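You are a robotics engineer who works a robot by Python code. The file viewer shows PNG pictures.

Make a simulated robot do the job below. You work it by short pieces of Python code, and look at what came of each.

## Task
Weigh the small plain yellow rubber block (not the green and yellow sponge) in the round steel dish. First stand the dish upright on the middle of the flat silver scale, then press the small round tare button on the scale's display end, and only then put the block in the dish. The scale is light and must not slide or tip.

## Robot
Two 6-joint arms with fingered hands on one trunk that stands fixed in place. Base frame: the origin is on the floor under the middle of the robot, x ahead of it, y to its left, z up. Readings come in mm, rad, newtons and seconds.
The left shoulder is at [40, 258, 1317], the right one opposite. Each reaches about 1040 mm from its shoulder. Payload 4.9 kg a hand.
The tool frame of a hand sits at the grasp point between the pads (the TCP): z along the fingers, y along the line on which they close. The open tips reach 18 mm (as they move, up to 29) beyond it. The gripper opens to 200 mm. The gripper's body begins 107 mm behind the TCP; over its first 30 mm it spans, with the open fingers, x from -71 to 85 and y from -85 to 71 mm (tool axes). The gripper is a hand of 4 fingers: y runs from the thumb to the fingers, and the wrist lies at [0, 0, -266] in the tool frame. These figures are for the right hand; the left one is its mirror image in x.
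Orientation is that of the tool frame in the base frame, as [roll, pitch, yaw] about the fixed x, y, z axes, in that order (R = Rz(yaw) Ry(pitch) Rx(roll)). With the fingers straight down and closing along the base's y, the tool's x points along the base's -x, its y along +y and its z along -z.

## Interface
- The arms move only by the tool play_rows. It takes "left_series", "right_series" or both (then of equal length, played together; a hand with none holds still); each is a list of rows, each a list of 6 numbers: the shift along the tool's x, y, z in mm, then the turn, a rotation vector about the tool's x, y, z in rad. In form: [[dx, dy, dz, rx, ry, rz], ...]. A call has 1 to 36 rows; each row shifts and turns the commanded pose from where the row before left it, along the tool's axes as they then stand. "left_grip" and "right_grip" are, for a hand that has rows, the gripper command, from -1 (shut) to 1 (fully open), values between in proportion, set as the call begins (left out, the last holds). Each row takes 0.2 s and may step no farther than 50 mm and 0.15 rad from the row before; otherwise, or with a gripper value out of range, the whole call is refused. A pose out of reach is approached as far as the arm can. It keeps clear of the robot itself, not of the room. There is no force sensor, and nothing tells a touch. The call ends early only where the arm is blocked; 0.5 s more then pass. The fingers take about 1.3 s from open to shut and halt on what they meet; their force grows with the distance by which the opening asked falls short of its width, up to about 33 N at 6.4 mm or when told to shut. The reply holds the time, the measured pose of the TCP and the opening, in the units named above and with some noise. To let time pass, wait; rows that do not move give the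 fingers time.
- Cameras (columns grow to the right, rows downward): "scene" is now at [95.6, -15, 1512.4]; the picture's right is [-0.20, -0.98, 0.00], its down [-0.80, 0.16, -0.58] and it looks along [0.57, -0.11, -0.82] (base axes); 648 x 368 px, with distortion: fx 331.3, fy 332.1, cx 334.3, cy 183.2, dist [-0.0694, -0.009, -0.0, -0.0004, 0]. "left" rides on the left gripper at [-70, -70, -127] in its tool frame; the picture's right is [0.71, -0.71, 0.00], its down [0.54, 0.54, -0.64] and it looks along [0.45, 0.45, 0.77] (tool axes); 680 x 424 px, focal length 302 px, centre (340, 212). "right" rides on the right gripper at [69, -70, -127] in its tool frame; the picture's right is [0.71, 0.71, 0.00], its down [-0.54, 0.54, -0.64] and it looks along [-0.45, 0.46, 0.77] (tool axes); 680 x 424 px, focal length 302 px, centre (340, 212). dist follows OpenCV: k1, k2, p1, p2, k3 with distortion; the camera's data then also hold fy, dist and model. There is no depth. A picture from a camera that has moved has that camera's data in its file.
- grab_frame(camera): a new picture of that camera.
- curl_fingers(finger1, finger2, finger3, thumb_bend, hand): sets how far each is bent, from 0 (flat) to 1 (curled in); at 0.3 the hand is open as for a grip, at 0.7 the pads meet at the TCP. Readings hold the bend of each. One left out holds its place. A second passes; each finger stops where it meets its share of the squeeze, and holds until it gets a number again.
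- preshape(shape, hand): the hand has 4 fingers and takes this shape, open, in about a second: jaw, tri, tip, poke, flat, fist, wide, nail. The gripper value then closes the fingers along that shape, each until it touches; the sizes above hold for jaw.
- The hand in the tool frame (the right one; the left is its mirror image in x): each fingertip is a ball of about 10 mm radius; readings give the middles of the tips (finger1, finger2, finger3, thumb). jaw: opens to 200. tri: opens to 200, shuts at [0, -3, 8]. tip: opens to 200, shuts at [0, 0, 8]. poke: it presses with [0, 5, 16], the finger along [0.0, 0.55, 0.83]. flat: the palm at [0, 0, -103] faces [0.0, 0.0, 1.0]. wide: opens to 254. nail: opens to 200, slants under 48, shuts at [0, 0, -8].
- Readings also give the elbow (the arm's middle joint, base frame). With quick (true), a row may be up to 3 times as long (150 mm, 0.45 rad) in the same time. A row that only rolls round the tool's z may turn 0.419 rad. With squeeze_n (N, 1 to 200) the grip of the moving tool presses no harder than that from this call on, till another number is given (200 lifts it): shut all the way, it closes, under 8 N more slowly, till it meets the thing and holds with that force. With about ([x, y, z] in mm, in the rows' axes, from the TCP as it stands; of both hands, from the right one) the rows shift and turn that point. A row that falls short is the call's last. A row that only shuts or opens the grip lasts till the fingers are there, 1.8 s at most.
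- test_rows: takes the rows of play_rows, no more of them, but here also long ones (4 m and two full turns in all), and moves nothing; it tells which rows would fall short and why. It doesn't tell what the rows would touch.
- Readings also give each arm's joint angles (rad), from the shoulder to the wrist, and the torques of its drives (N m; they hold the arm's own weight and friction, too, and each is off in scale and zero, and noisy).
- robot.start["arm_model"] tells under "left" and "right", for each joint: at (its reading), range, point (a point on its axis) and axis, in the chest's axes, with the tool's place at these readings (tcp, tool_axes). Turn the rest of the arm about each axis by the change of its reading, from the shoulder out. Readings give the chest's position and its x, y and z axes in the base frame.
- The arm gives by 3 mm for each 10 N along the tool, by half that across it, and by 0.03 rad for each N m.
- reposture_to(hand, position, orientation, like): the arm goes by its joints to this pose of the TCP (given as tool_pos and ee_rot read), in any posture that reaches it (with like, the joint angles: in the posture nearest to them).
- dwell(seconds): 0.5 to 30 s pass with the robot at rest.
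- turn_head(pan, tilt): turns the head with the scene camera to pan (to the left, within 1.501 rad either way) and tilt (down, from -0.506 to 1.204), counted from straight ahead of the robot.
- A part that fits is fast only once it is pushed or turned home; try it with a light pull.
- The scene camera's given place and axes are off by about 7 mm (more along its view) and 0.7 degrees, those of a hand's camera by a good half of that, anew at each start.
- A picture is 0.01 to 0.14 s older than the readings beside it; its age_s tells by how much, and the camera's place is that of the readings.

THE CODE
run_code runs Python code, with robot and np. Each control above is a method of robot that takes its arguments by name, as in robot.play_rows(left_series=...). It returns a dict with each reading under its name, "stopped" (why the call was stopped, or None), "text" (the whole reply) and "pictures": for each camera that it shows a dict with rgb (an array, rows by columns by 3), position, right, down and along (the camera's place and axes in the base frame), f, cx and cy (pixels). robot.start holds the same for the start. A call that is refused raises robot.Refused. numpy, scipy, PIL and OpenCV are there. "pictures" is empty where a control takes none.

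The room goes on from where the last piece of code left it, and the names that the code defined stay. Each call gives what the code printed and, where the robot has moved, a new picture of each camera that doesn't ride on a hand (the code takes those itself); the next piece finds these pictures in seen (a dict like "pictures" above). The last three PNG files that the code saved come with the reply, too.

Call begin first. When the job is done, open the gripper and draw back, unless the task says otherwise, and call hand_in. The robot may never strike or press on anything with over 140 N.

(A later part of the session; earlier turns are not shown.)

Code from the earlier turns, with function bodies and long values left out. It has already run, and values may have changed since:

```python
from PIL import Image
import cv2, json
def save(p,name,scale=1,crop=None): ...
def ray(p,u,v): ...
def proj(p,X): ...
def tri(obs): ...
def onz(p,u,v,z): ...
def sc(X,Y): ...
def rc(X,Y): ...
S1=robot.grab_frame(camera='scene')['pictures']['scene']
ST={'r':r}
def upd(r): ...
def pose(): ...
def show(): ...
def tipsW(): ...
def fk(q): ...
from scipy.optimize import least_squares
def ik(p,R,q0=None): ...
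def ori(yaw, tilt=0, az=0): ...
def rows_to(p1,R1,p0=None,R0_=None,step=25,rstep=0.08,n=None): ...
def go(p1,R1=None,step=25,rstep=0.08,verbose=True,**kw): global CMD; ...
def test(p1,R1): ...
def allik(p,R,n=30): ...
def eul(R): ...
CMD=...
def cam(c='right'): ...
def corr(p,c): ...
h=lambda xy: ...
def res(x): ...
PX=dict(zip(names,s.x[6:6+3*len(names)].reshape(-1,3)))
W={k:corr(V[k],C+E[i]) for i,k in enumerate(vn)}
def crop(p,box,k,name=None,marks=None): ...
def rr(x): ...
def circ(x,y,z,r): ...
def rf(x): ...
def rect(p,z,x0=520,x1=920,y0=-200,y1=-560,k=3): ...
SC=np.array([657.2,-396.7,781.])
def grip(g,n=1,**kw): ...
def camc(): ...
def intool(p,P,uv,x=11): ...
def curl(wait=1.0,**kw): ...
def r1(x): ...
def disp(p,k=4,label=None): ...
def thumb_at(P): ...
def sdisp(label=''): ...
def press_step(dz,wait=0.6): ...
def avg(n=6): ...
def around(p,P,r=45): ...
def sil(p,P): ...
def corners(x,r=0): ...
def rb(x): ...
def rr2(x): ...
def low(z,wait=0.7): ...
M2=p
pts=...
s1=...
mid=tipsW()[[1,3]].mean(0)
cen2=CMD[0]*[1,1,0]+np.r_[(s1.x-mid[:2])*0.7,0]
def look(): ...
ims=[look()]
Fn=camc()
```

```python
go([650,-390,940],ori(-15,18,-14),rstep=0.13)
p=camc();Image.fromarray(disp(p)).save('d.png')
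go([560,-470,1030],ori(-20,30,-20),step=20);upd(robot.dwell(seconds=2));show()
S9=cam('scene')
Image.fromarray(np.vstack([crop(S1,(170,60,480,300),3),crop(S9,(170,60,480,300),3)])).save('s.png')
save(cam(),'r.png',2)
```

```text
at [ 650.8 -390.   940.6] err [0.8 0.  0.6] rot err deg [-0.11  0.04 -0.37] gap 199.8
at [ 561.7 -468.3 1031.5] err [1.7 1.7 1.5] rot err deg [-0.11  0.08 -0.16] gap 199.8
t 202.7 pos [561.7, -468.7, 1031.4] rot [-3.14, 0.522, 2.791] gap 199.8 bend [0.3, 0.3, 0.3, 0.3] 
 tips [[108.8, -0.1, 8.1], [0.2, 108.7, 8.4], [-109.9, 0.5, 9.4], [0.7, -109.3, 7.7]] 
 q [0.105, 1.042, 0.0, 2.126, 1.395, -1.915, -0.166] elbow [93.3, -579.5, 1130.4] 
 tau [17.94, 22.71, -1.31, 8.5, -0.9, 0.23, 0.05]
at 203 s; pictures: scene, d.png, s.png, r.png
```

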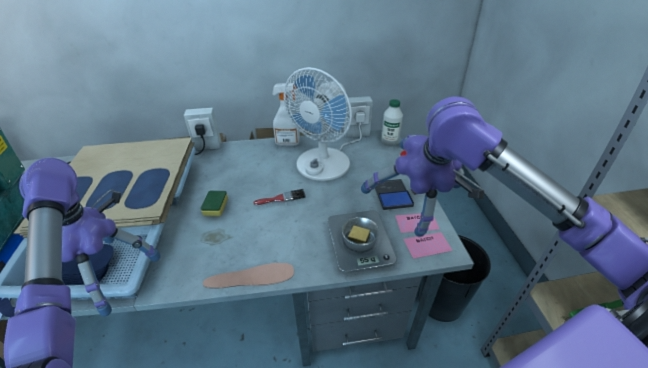

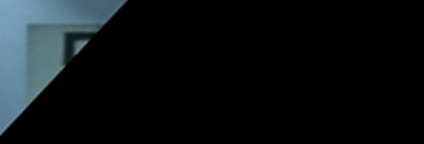

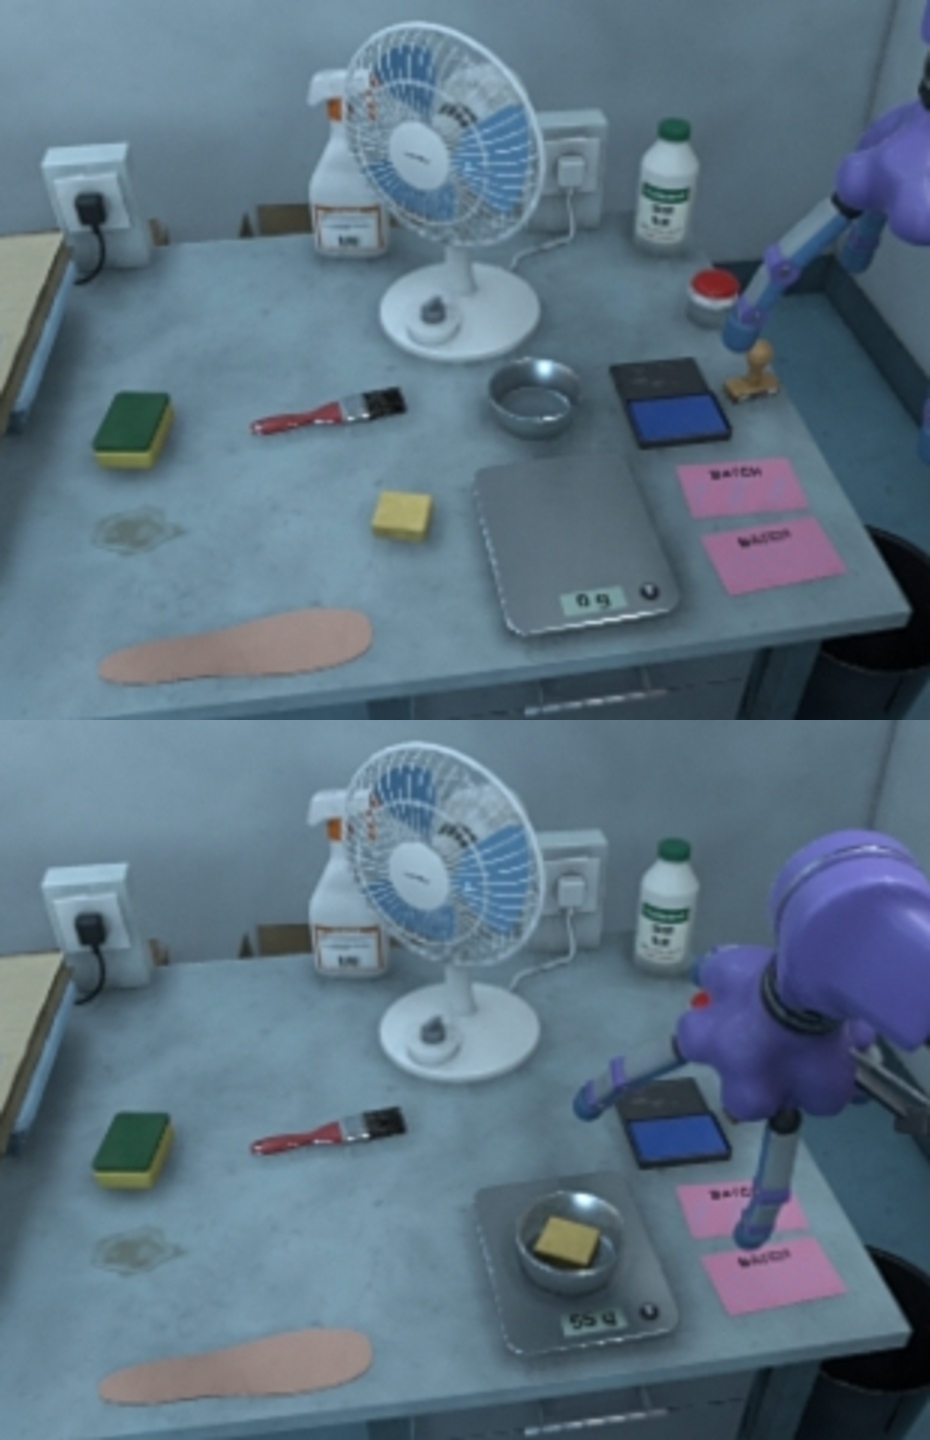

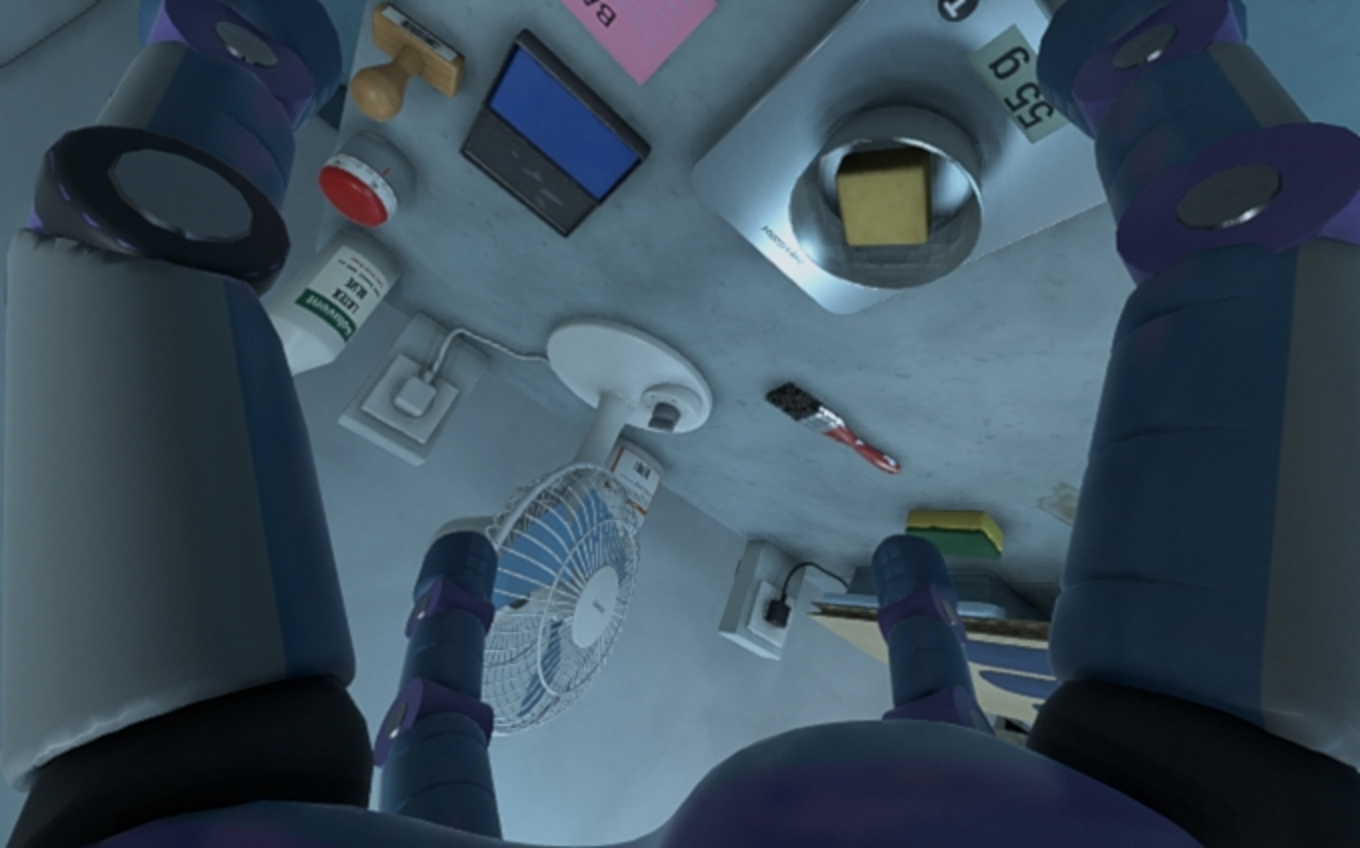

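Request:
hand_in()

```text
Handed in.
```

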